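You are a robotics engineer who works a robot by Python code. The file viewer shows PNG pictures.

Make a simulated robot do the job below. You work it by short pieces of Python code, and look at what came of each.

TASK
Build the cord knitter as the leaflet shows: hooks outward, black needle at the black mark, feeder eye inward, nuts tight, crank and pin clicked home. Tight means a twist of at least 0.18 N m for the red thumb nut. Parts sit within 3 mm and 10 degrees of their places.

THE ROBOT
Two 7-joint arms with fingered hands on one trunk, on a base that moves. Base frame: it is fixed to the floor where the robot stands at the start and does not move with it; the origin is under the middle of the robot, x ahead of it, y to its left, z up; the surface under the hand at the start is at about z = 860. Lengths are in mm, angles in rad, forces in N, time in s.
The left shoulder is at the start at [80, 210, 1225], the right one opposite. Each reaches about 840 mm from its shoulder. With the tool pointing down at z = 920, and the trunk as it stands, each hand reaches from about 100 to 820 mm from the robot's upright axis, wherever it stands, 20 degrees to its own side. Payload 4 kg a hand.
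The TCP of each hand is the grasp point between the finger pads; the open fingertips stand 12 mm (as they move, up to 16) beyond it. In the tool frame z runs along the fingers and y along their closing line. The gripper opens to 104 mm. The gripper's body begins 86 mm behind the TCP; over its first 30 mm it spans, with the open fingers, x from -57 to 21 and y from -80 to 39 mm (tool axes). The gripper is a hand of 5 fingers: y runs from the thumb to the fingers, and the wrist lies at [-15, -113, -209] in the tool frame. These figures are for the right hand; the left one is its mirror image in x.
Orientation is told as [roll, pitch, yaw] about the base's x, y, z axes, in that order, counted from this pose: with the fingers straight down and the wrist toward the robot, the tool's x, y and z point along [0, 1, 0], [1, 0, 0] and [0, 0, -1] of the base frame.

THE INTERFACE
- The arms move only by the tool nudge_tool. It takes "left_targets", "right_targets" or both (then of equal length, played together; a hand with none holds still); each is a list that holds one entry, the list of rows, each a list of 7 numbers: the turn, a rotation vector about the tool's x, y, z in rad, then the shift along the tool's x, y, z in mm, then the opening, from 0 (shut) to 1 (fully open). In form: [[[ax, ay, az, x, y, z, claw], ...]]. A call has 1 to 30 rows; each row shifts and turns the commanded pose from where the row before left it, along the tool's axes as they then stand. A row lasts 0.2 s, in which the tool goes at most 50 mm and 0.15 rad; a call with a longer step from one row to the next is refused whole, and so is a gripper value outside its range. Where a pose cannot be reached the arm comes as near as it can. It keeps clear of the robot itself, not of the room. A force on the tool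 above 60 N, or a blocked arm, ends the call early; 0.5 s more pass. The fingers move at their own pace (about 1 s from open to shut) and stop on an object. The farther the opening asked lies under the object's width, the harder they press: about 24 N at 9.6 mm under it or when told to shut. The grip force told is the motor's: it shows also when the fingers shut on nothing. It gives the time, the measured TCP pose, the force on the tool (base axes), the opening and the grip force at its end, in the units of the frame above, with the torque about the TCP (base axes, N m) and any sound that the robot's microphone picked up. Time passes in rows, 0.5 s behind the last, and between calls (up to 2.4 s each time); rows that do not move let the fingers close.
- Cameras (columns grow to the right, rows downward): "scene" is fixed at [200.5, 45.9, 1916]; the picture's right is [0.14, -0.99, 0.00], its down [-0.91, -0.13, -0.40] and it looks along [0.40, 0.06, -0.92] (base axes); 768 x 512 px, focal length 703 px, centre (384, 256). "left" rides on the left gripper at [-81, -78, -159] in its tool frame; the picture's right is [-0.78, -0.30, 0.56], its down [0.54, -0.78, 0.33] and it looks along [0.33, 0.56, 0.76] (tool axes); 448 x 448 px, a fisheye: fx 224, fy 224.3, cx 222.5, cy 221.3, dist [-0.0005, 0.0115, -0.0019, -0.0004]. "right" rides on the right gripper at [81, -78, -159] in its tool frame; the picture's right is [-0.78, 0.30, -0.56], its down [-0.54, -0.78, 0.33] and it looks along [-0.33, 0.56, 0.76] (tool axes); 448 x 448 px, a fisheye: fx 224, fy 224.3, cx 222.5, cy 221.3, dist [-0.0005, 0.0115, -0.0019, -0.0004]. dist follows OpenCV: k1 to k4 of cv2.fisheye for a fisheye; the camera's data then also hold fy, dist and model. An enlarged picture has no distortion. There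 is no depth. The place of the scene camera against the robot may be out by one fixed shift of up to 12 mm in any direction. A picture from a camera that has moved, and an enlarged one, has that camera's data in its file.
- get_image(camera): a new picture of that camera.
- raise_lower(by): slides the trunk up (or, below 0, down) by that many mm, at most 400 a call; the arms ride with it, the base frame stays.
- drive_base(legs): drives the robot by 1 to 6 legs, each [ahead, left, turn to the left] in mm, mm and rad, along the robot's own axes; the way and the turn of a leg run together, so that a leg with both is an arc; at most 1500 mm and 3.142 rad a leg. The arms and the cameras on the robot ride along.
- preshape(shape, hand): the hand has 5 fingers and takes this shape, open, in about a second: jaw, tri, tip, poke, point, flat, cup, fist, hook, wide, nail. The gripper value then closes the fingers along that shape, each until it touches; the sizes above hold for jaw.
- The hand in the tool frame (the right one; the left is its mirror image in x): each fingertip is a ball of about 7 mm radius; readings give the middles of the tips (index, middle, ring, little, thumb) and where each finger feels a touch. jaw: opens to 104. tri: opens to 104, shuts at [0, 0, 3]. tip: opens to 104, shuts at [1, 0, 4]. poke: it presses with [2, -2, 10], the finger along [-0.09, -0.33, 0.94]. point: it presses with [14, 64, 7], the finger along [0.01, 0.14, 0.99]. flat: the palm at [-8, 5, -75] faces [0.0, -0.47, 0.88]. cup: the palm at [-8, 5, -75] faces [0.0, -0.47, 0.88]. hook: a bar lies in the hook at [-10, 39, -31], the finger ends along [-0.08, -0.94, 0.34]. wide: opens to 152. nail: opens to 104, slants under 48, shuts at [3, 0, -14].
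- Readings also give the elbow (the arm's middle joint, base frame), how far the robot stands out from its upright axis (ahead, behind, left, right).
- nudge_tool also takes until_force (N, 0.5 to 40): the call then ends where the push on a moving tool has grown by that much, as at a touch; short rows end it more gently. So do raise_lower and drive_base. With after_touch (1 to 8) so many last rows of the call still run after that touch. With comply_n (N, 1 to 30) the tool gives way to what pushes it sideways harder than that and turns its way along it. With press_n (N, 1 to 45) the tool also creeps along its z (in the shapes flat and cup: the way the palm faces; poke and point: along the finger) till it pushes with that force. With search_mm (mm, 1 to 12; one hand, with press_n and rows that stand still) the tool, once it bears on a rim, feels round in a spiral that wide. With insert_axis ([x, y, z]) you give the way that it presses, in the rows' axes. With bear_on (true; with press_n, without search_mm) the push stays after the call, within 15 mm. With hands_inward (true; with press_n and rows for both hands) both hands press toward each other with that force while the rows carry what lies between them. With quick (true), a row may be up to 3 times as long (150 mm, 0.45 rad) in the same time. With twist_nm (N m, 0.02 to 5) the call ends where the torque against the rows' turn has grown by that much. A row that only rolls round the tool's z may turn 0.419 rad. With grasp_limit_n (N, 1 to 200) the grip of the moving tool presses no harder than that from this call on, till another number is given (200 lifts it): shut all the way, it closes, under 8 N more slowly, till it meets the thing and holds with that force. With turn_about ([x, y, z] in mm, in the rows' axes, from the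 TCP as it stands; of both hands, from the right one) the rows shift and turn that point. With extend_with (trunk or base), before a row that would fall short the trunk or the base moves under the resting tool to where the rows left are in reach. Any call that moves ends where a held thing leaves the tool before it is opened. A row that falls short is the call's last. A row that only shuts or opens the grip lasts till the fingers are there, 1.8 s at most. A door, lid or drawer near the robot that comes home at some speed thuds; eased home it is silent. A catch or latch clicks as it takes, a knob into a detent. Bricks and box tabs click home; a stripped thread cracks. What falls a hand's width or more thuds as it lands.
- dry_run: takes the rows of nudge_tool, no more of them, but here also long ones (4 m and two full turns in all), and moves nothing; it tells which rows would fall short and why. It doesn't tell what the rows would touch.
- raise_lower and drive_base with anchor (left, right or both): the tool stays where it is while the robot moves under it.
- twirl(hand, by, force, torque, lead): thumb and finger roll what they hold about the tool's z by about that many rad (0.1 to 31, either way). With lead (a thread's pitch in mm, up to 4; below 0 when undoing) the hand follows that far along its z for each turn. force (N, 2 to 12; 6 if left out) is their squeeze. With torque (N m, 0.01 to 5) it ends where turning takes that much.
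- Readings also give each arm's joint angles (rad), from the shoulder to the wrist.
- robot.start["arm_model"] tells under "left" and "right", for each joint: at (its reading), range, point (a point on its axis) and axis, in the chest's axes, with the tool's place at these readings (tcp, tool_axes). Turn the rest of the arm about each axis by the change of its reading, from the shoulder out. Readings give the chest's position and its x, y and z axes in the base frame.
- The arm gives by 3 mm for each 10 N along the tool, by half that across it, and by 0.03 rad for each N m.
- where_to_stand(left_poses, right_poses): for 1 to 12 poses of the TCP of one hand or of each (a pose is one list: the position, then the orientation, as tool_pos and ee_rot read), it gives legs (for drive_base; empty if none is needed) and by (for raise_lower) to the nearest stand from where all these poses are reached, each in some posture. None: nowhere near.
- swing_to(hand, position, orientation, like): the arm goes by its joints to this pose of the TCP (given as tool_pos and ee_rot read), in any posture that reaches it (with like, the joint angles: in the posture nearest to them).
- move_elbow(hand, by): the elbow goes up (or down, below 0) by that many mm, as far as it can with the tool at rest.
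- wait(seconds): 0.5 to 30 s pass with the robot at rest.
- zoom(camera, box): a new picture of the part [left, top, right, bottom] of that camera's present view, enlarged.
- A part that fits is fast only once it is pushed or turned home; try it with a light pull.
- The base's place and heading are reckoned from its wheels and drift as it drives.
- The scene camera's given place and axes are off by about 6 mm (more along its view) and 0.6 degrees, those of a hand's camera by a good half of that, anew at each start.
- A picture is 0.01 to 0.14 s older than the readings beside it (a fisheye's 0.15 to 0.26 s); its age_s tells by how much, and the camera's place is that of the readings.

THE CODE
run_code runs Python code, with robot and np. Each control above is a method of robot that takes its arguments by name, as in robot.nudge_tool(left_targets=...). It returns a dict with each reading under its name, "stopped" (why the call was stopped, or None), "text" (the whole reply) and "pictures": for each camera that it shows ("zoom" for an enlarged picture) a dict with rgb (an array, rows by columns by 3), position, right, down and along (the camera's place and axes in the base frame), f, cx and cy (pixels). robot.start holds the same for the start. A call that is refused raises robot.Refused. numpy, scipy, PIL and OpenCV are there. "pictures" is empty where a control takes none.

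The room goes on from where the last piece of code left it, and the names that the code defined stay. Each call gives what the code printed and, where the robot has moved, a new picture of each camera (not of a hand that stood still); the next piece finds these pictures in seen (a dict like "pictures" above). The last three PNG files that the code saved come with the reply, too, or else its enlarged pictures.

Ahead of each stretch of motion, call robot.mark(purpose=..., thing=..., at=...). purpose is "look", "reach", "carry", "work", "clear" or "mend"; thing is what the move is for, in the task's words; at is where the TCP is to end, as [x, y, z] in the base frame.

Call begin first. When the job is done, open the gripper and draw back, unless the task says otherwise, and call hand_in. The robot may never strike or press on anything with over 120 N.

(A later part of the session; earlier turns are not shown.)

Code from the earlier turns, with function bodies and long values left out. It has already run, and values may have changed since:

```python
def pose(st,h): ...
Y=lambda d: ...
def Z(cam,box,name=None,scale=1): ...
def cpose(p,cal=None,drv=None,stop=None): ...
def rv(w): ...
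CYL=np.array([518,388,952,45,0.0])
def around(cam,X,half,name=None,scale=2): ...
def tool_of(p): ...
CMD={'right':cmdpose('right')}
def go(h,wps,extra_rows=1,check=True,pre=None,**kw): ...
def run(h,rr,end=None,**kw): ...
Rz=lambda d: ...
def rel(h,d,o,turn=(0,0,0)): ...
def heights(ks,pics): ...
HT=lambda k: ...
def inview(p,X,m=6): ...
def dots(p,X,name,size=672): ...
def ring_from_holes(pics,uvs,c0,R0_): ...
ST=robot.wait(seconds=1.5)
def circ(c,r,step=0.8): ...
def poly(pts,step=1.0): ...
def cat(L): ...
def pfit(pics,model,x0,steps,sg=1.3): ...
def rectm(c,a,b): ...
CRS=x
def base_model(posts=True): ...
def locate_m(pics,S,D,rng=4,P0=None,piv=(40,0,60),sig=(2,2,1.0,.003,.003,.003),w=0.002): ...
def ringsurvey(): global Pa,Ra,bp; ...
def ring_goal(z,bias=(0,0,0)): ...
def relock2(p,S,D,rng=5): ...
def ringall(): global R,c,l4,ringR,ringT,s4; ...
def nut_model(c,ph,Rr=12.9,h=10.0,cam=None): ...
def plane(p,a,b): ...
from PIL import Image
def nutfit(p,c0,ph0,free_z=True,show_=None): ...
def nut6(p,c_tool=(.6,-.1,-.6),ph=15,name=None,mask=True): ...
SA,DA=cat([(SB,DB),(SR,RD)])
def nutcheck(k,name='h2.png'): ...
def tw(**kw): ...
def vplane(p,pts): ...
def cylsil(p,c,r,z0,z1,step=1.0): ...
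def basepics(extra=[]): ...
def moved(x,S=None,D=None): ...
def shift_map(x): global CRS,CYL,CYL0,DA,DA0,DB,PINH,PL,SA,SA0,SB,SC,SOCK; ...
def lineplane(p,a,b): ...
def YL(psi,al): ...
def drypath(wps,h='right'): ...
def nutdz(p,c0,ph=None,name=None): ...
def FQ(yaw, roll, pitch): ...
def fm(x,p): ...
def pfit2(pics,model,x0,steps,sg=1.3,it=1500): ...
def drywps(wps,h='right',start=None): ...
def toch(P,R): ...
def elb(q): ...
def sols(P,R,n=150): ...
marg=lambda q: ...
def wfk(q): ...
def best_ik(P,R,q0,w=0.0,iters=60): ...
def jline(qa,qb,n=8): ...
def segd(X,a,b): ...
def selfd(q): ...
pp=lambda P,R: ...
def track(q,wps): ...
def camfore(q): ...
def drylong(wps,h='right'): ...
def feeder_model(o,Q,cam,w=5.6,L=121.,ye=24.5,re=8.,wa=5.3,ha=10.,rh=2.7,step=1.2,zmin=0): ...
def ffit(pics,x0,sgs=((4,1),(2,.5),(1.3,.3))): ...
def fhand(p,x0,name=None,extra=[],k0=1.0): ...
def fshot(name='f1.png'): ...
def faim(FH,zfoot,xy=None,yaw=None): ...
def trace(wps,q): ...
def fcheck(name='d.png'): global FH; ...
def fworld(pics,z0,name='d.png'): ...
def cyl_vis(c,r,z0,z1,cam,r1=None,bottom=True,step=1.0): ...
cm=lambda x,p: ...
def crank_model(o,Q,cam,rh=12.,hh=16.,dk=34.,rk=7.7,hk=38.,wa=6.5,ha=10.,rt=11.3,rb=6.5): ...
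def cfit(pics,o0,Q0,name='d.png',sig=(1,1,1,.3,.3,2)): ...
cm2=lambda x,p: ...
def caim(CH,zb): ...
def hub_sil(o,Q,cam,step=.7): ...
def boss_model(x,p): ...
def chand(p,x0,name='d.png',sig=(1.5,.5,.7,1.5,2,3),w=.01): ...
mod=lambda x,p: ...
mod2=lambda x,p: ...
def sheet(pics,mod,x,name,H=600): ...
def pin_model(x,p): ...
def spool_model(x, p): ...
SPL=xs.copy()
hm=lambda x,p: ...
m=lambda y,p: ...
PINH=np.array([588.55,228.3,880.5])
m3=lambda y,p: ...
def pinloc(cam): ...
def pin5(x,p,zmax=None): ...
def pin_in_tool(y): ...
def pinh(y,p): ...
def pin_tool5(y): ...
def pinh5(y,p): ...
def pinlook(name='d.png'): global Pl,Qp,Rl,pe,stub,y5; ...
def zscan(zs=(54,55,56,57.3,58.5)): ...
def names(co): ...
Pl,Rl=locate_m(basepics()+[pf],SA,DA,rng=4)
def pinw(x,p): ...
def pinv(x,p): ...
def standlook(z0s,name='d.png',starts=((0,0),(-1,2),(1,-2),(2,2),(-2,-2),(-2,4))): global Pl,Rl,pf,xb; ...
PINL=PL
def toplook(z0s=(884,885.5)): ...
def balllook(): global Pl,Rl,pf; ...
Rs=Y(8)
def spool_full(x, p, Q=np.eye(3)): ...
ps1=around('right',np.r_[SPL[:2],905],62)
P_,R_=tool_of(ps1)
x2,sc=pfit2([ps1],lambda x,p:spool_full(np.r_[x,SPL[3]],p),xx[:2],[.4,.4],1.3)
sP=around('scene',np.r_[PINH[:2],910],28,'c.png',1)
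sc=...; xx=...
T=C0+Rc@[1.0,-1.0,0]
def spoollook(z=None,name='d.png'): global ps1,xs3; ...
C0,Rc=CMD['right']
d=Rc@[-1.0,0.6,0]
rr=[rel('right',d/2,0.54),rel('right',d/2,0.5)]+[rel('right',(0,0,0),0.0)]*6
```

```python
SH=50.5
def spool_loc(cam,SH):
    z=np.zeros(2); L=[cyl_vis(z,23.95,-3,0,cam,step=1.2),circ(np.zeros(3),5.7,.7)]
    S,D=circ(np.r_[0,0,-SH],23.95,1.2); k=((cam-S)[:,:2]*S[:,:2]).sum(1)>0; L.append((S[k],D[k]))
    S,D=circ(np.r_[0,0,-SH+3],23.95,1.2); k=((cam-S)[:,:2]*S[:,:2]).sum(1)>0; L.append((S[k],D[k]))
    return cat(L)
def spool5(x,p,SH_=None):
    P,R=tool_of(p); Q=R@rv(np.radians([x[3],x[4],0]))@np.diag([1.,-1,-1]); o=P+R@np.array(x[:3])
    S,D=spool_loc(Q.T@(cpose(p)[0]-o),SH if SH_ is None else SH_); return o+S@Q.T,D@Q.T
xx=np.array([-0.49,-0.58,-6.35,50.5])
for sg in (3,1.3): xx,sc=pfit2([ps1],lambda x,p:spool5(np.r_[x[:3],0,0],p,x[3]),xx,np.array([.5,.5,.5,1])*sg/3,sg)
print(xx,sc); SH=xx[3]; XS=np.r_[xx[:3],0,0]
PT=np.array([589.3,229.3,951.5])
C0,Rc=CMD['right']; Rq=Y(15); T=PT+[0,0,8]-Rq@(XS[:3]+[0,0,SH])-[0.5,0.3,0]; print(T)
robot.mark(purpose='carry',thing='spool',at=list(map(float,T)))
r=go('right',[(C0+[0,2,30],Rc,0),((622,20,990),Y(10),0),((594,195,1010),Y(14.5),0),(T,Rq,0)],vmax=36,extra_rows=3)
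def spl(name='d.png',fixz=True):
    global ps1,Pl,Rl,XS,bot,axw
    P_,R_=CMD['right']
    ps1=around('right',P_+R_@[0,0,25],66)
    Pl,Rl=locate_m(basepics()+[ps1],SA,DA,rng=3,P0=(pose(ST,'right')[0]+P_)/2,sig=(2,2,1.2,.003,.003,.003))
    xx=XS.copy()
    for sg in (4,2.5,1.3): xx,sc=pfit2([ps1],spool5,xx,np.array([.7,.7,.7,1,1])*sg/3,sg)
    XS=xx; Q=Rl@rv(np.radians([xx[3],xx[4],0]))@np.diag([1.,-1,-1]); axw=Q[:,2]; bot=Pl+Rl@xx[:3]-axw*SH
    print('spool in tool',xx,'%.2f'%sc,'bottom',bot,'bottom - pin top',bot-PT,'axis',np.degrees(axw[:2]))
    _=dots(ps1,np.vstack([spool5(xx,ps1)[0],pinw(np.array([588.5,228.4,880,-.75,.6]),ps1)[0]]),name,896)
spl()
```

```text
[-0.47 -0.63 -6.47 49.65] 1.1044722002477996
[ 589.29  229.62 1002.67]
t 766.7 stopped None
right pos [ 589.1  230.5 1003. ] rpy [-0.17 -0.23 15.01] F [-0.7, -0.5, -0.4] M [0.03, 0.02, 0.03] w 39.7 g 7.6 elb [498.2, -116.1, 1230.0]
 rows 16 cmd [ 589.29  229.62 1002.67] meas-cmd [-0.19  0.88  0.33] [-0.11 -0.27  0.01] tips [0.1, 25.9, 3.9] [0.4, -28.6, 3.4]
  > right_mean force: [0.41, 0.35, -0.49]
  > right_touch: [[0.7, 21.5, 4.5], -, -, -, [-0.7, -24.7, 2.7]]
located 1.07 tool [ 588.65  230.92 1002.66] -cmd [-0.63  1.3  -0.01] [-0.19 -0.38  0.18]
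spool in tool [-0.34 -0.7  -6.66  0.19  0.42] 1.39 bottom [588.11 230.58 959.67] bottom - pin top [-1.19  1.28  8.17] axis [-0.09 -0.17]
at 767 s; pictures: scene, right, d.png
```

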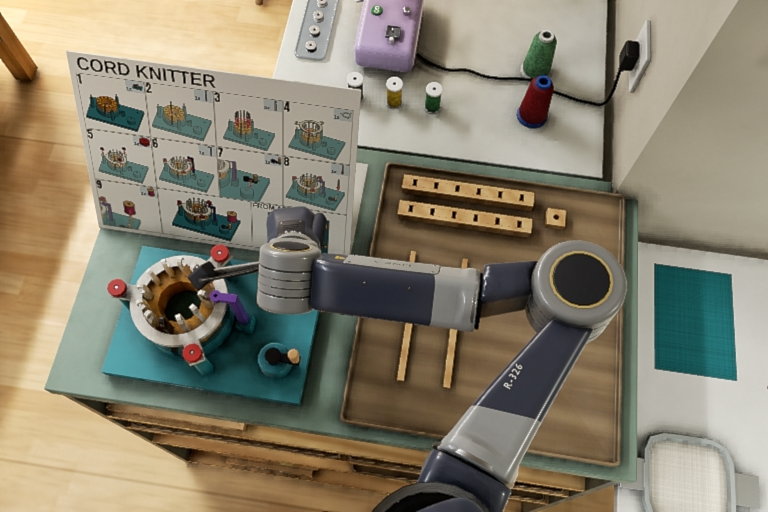

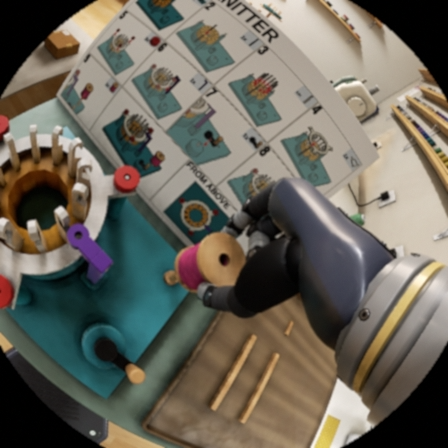

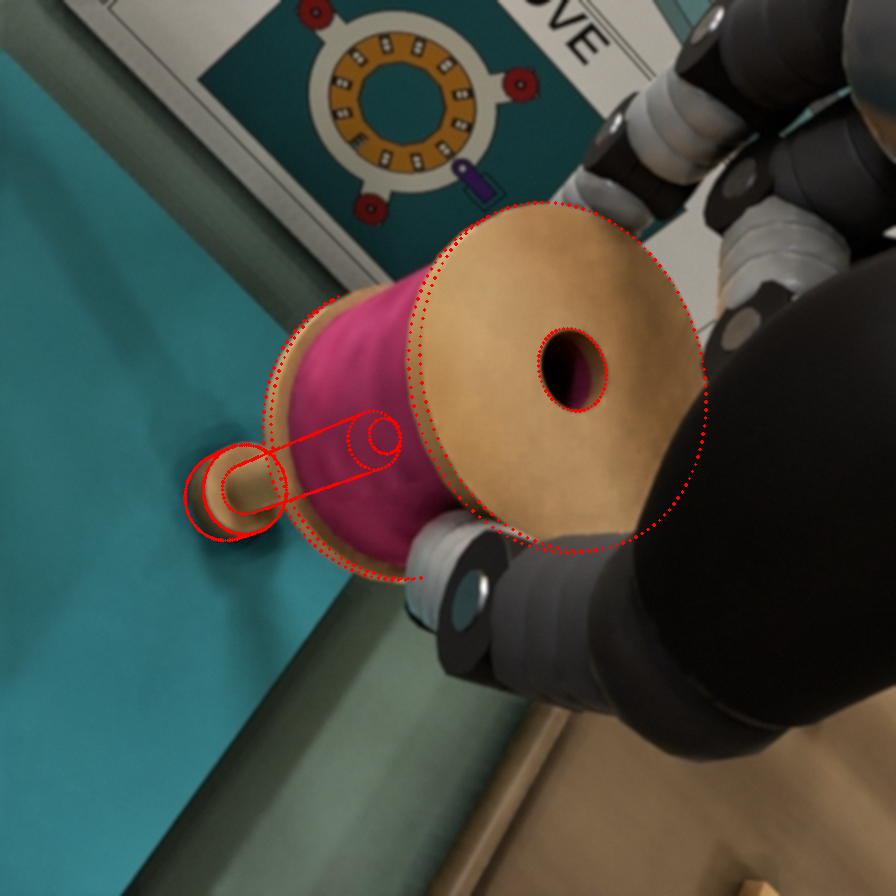

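```python
C0,Rc=CMD['right']
robot.mark(purpose='carry',thing='spool',at=[float(C0[0]+.3),float(C0[1]-1.6),932.5])
rr=[rel('right',(.2,-.25,-1.5),0.0)]*4+[rel('right',(0,0,-1.5),0.0)]*6+[rel('right',(-.035,-.04,-3.5),0.0)]*14+[rel('right',(0,0,-1.4),0.0)]*6
r=run('right',rr,until_force=3)
spl()
```

```text
t 773.5 stopped stopped in row 30 (right hand): the force on the tool changed by as much as was asked; the commanded pose now lies on the row's line, as far along as the tool got
right pos [591.2 228.3 933.9] rpy [-0.17 -0.11 15.01] F [-0.1, -0.2, 0.5] M [-0.01, 0.01, -0.03] w 39.6 g 8.2 elb [495.2, -113.9, 1187.6]
 rows 30 cmd [590.1 228.5 933. ] meas-cmd [ 1.1 -0.2  0.9] [-0.14 -0.16  0.04] tips [0.1, 25.9, 3.9] [0.4, -28.6, 3.4]
  > right_touch: [[1.0, 21.9, 4.5], -, -, -, [-0.1, -24.4, 3.6]]
  > stopped in row 30 (right hand): the force on the tool changed by as much as was asked; the commanded pose now lies on the row's line, as far along as the tool got
located 0.70 tool [591.49 229.03 932.65] -cmd [ 1.39  0.53 -0.35] [-0.22 -0.05 -0.02]
spool in tool [-0.44 -0.43 -6.62  0.71  0.3 ] 1.15 bottom [590.57 228.42 889.63] bottom - pin top [  1.27  -0.88 -61.87] axis [0.71 0.11]
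at 773 s; pictures: scene, right, d.png
```

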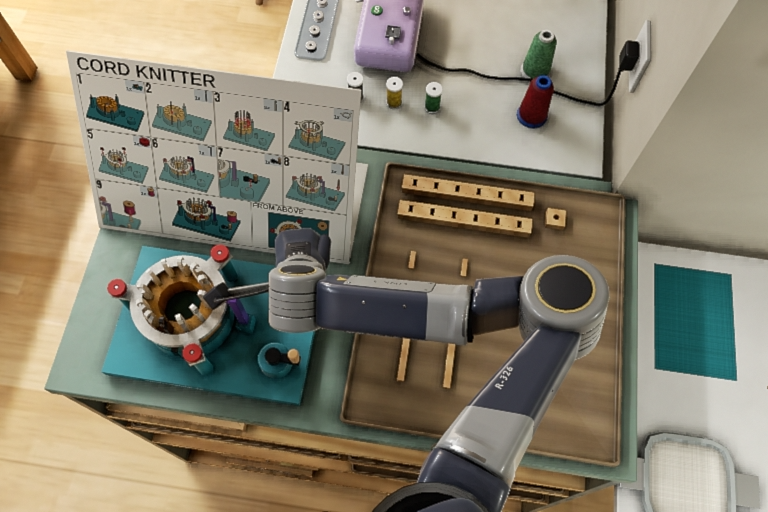

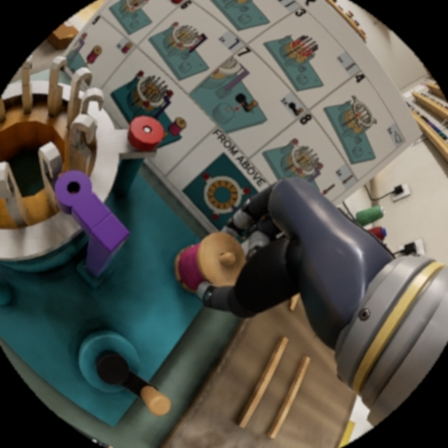

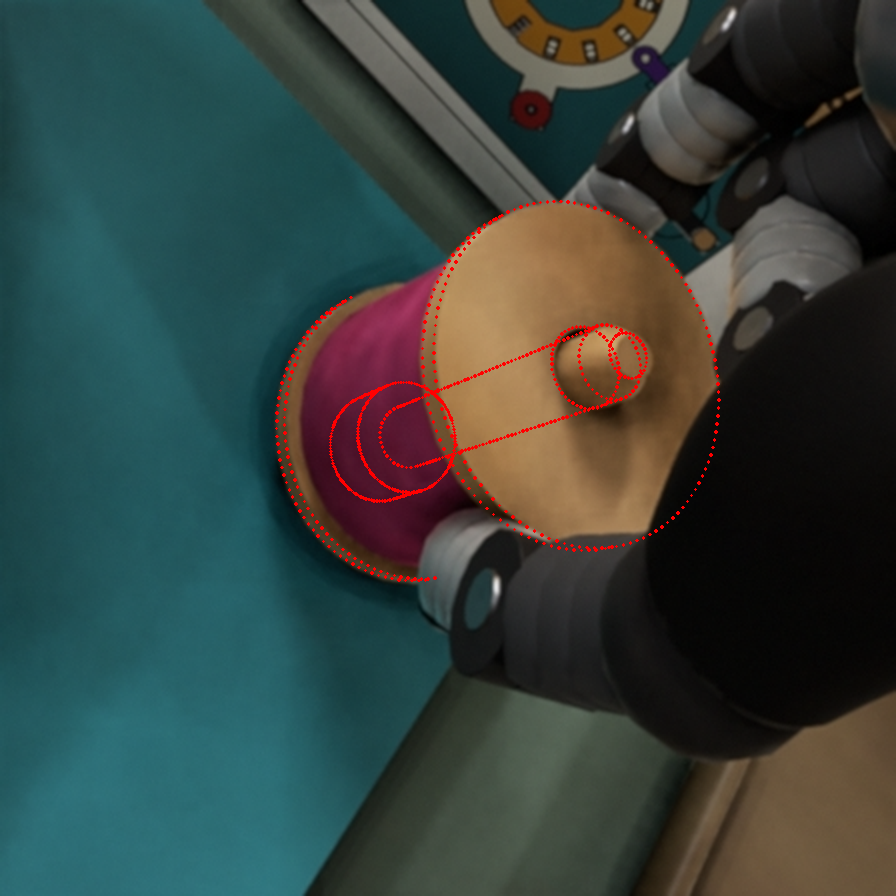

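```python
C0,Rc=CMD['right']
T=np.array([520,-10,1070.])
wps=[(C0+[0,0,25],Rc,0.66),(C0+[-2,-6,60],Rc,0.72),(T,Y(15),1.0)]
drywps(wps)
robot.mark(purpose='clear',thing='spool',at=list(map(float,T)))
r=go('right',wps,pre=[0.48,0.58,0.64],vmax=32,extra_rows=2)
sB=around('scene',np.r_[CYL[:2]-[0,50],930],105,'a.png',2)
sC=around('scene',np.r_[CYL[:2],980],62,'b.png',2)
```

```text
10 every row is in reach
t 778.5 stopped None
right pos [ 520.4   -9.  1068.9] rpy [-0.06  0.17 15.01] F [-0.9, 0.6, 0.2] M [-0.03, 0.0, -0.03] w 99.9 g 0.1 elb [272.4, -283.7, 1143.4]
 rows 17 cmd [ 520.  -10. 1070.] meas-cmd [ 0.4  1.  -1.1] [-0.1   0.15  0.01] tips [1.0, 57.5, 3.3] [-0.1, -59.0, 2.5]
  > right_mean force: [-0.38, -0.32, -0.15]
at 778 s; pictures: scene, right, a.png, b.png
```

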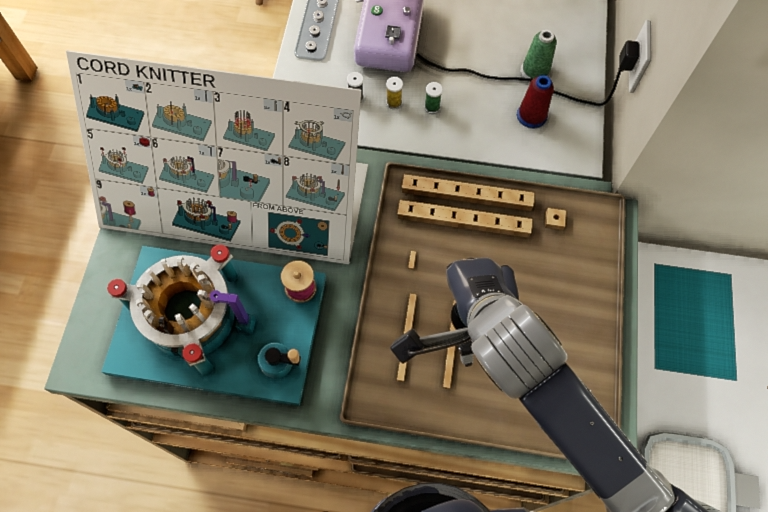

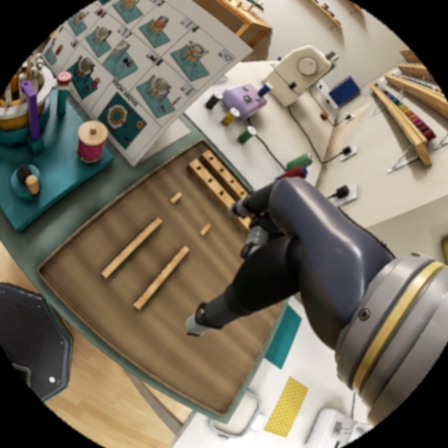

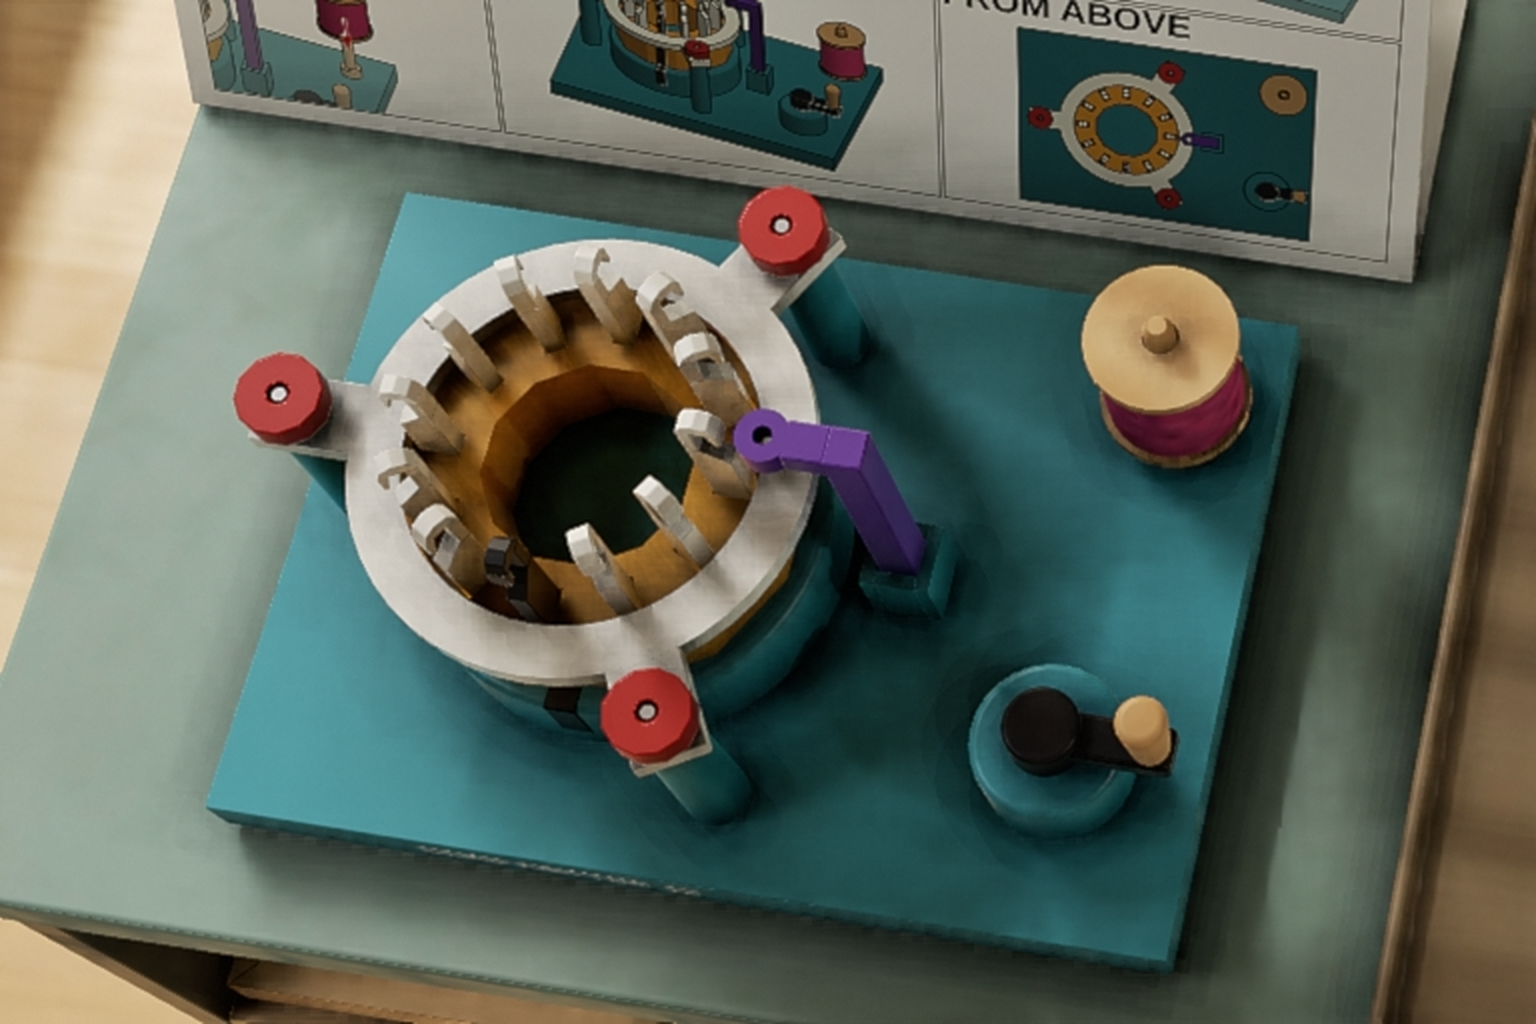

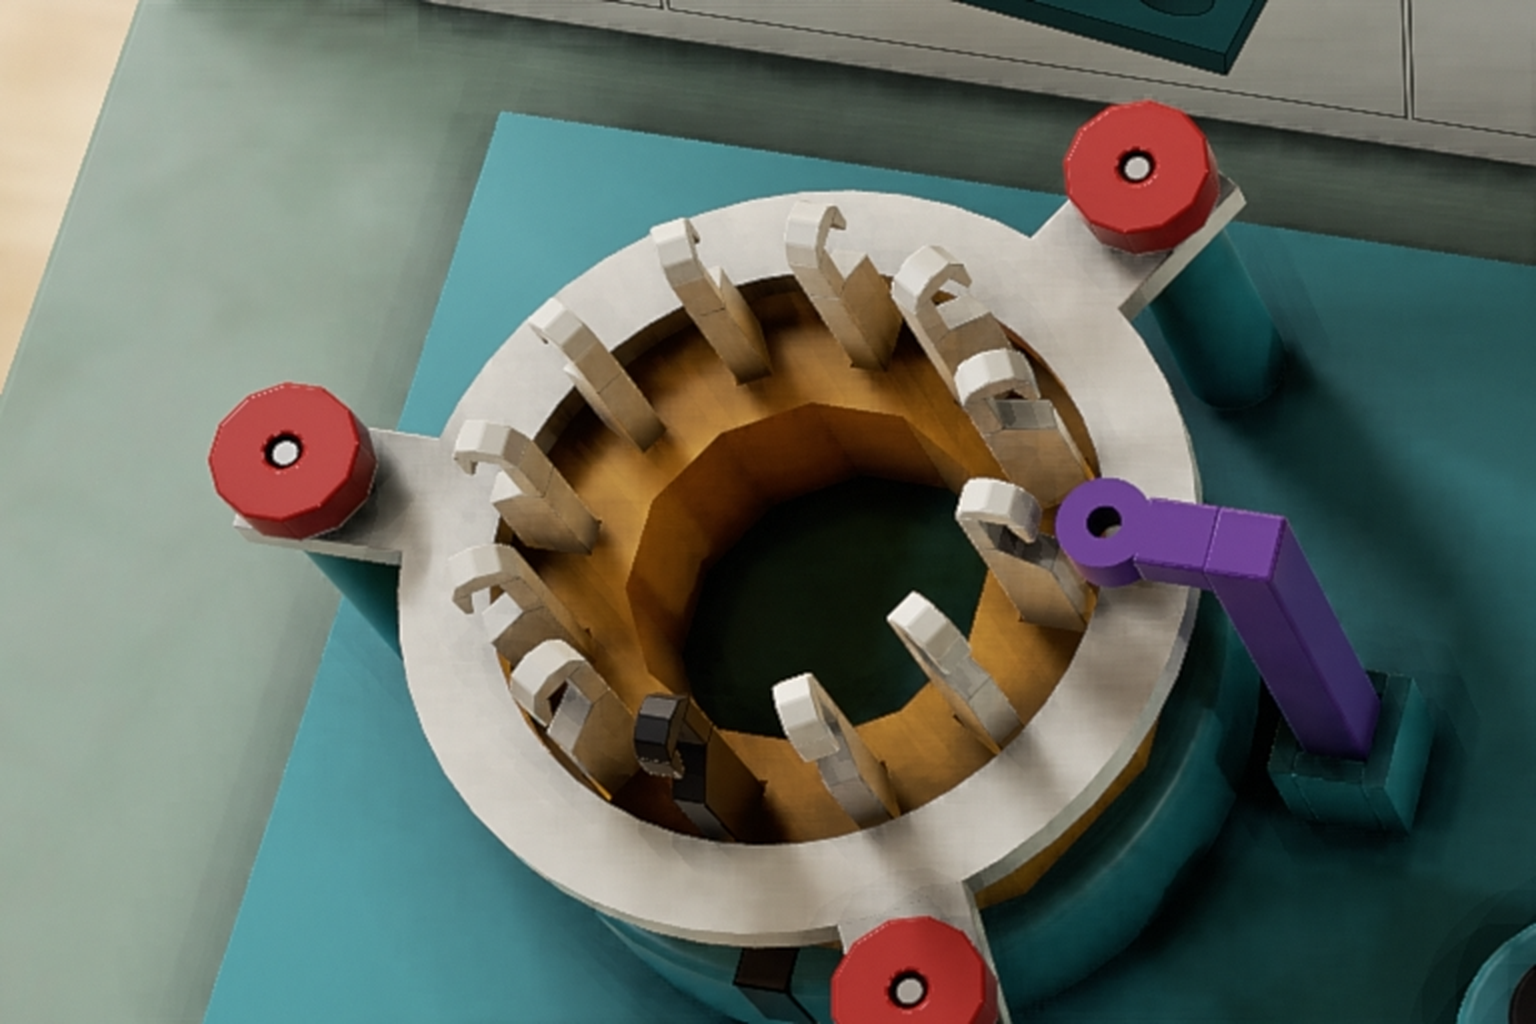

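```python
xm,sc=pfit2([sB],lambda x,p:moved(x),[0,0,0],[.7,.7,.3],2.5); xm,sc=pfit2([sB],lambda x,p:moved(x),xm,[.3,.3,.1],1.3); print('base shift',xm,sc)
hh=heights(range(0,360,30),[sC])
pr=around('right',np.r_[CRS[:2]-[0,12],915],26); pq=around('right',np.r_[PINH[:2],918],30)
Pl,Rl=locate_m(basepics()+[pr,pq],SA,DA,rng=3)
sCr=around('scene',np.r_[CRS[:2]-[0,12],915],26); sS=around('scene',np.r_[PINH[:2],918],30)
o,Q=cfit([sCr,pr],np.r_[CRS[:2],909],Rz(-90),name=None)
def spw(x,p):
    Q=rv(np.radians([x[3],x[4],0])); S,D=spool_loc(Q.T@(cpose(p)[0]-x[:3]),SH); return x[:3]+S@Q.T,D@Q.T
xx=np.array([589,228.8,939.5,0,0])
for sg in (4,2.5,1.3): xx,sc=pfit2([sS,pq],spw,xx,np.array([.7,.7,.7,1,1])*sg/3,sg)
print('spool top',xx,sc,'bottom z',xx[2]-SH)
Image.fromarray(np.hstack([np.array(Image.fromarray(p['rgb']).resize((800,800),Image.BICUBIC)) for p in (pr,pq)])).save('a.png')
lz=around('left',np.r_[CYL[:2],960],50,'b.png')
```

```text
base shift [-0.05 -0.14 -0.08] 1.3452144317879204
0 height 52.1 lean deg [ 0.   -0.64] score 1.49
30 height 48.9 lean deg [-0. -0.] score 1.54
60 height 46.5 lean deg [ 0. -0.] score 1.52
90 height 46.3 lean deg [-0.15 -0.25] score 1.46
120 height 46.9 lean deg [-0.65  0.  ] score 1.37
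150 height 49.2 lean deg [0. 0.] score 1.50
180 height 50.0 lean deg [-0.73  0.  ] score 0.93
210 height 51.8 lean deg [-0.71 -0.  ] score 1.58
240 height 55.1 lean deg [-0.  0.] score 1.71
270 height 55.5 lean deg [-0.  0.] score 1.70
300 height 56.4 lean deg [ 0.   -0.82] score 1.51
330 height 53.5 lean deg [0. 0.] score 1.73
located 1.07 tool [ 519.92  -10.37 1070.98] -cmd [-0.08 -0.37  0.98] [0.09 0.04 0.06]
crank [468.17 241.61 909.85] [  0.76  -0.55 -90.76] sc 2.11
spool top [589.67 228.4  939.82   0.18   0.17] 3.1890552241885404 bottom z 890.1737496441644
at 778 s; pictures: a.png, b.png
```

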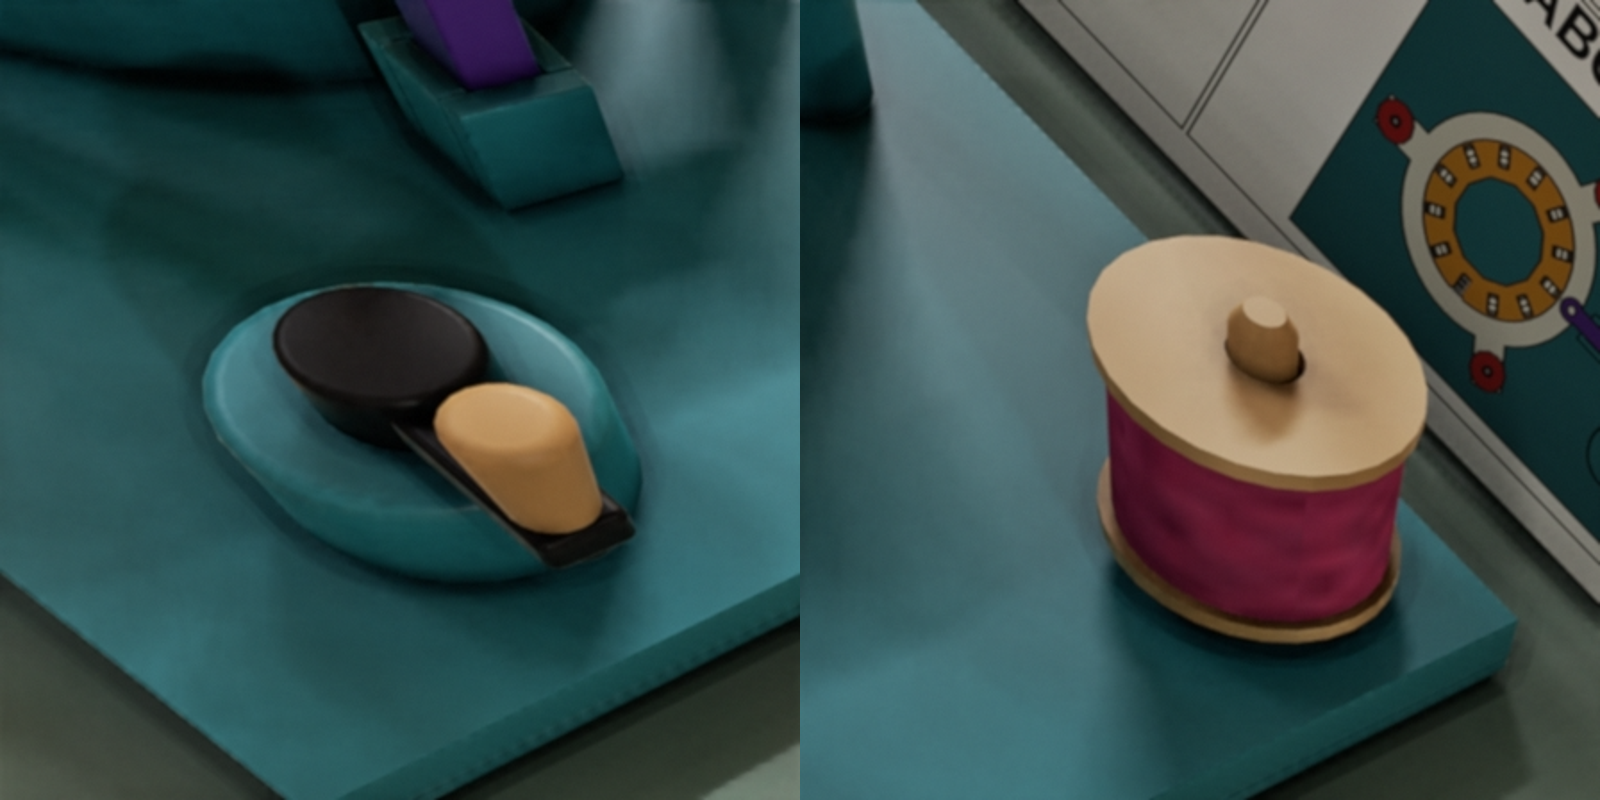

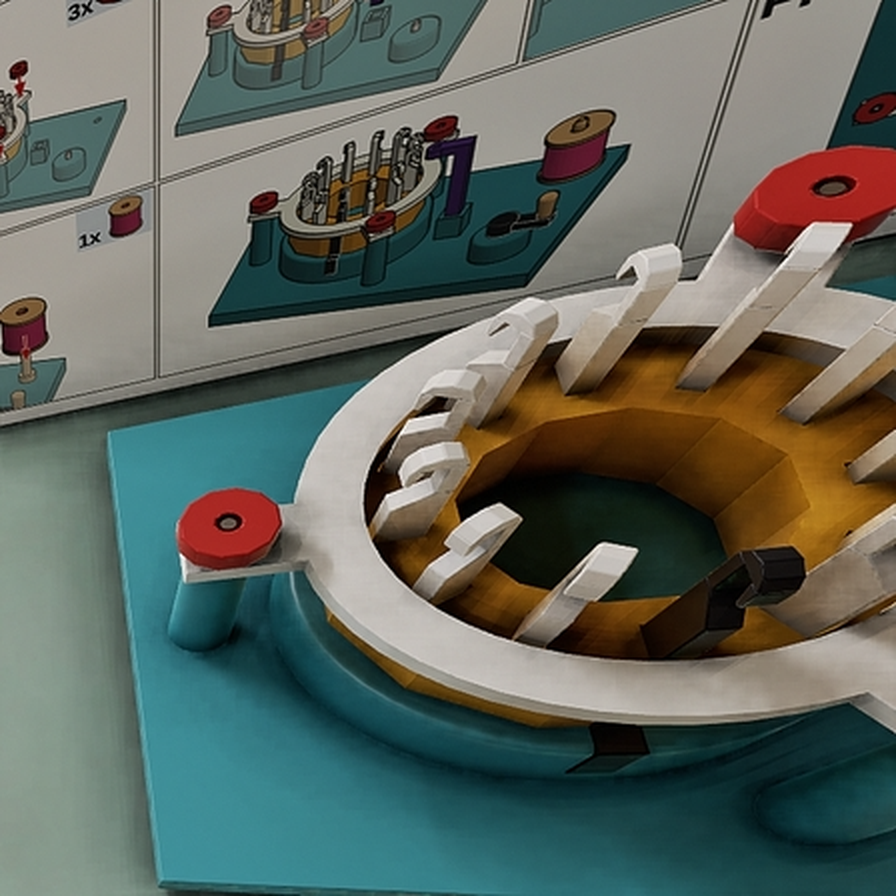

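```python
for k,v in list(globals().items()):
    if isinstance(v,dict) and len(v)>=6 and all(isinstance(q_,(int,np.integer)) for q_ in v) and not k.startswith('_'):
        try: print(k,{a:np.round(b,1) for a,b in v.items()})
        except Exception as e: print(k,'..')
a=Z('scene',[178,192,222,226],'a.png',1.6)
b=Z('scene',[226,104,262,140],'b.png',1.6)
```

```text
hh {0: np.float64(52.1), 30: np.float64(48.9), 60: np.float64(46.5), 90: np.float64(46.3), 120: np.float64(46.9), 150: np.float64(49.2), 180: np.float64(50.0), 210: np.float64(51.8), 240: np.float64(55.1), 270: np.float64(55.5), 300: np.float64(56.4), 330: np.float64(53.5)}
at 778 s; pictures: a.png, b.png
```

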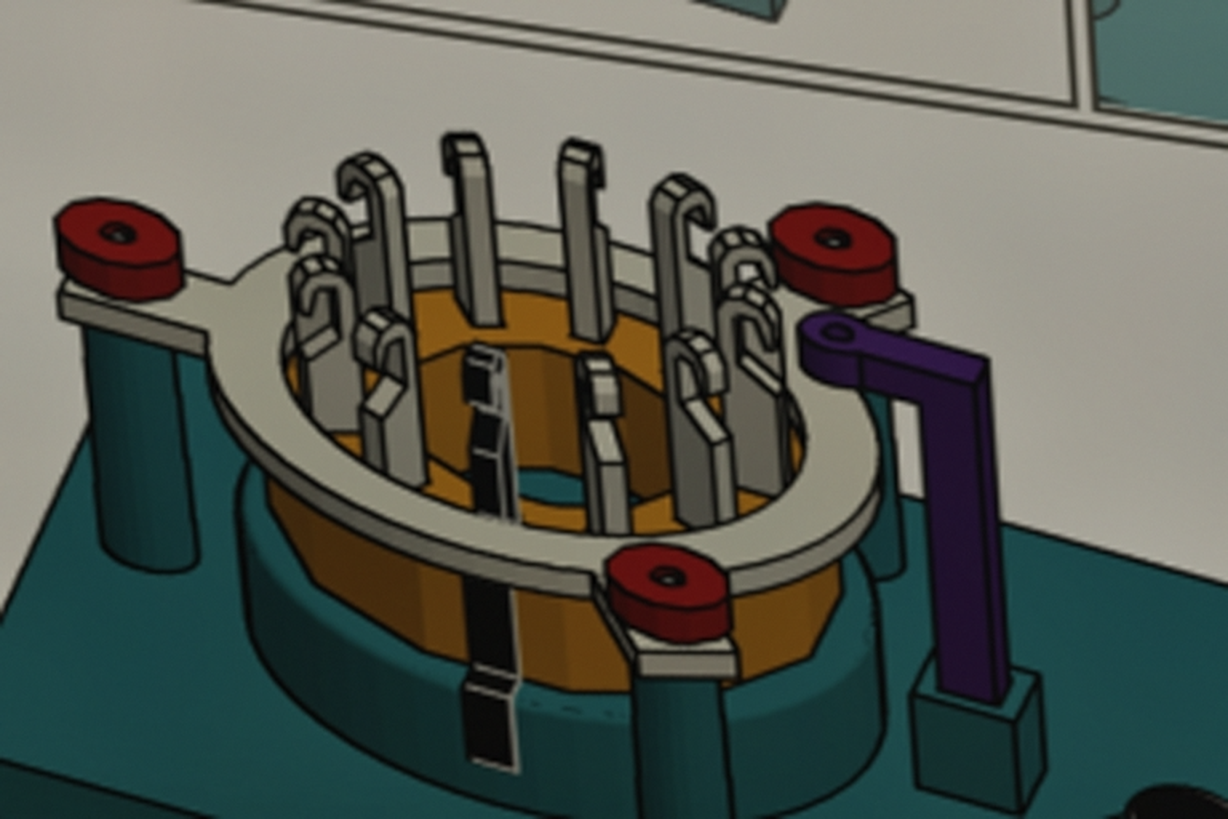

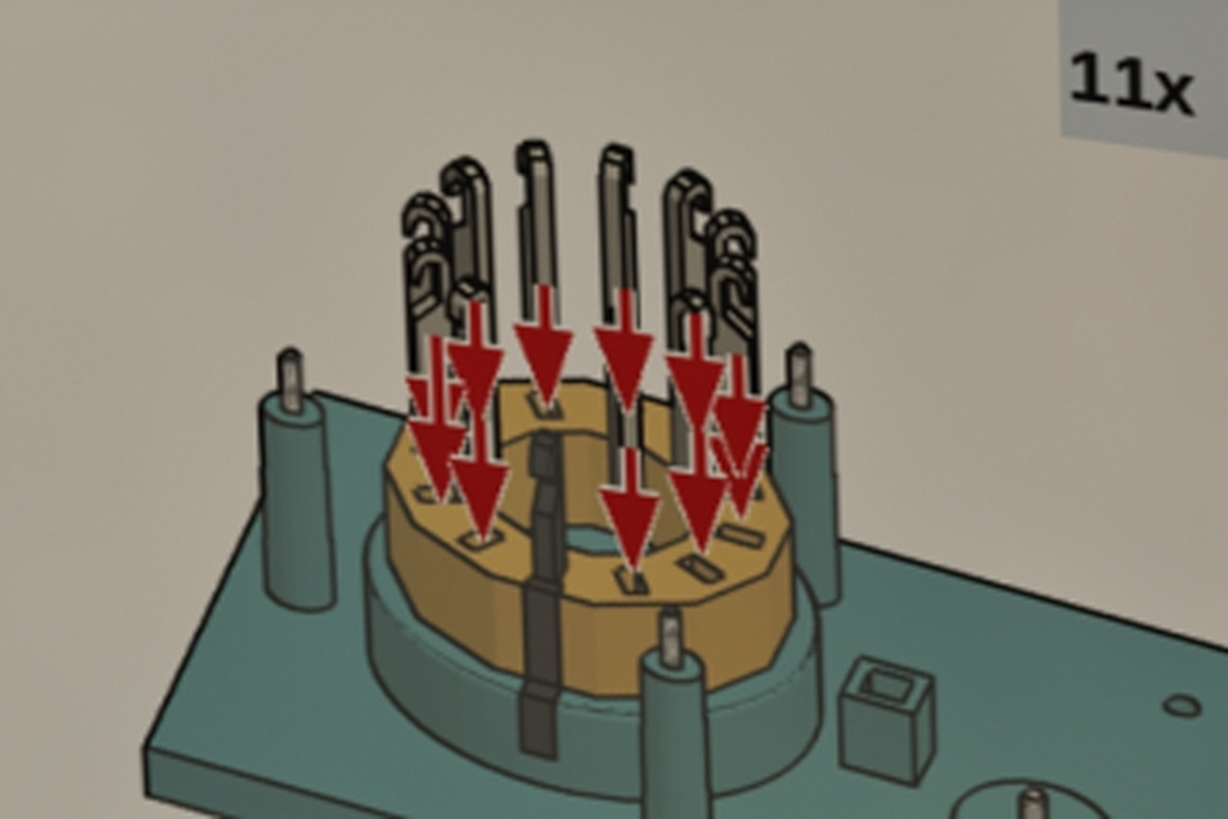

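Request:
hand_in()

```text
Handed in.
```

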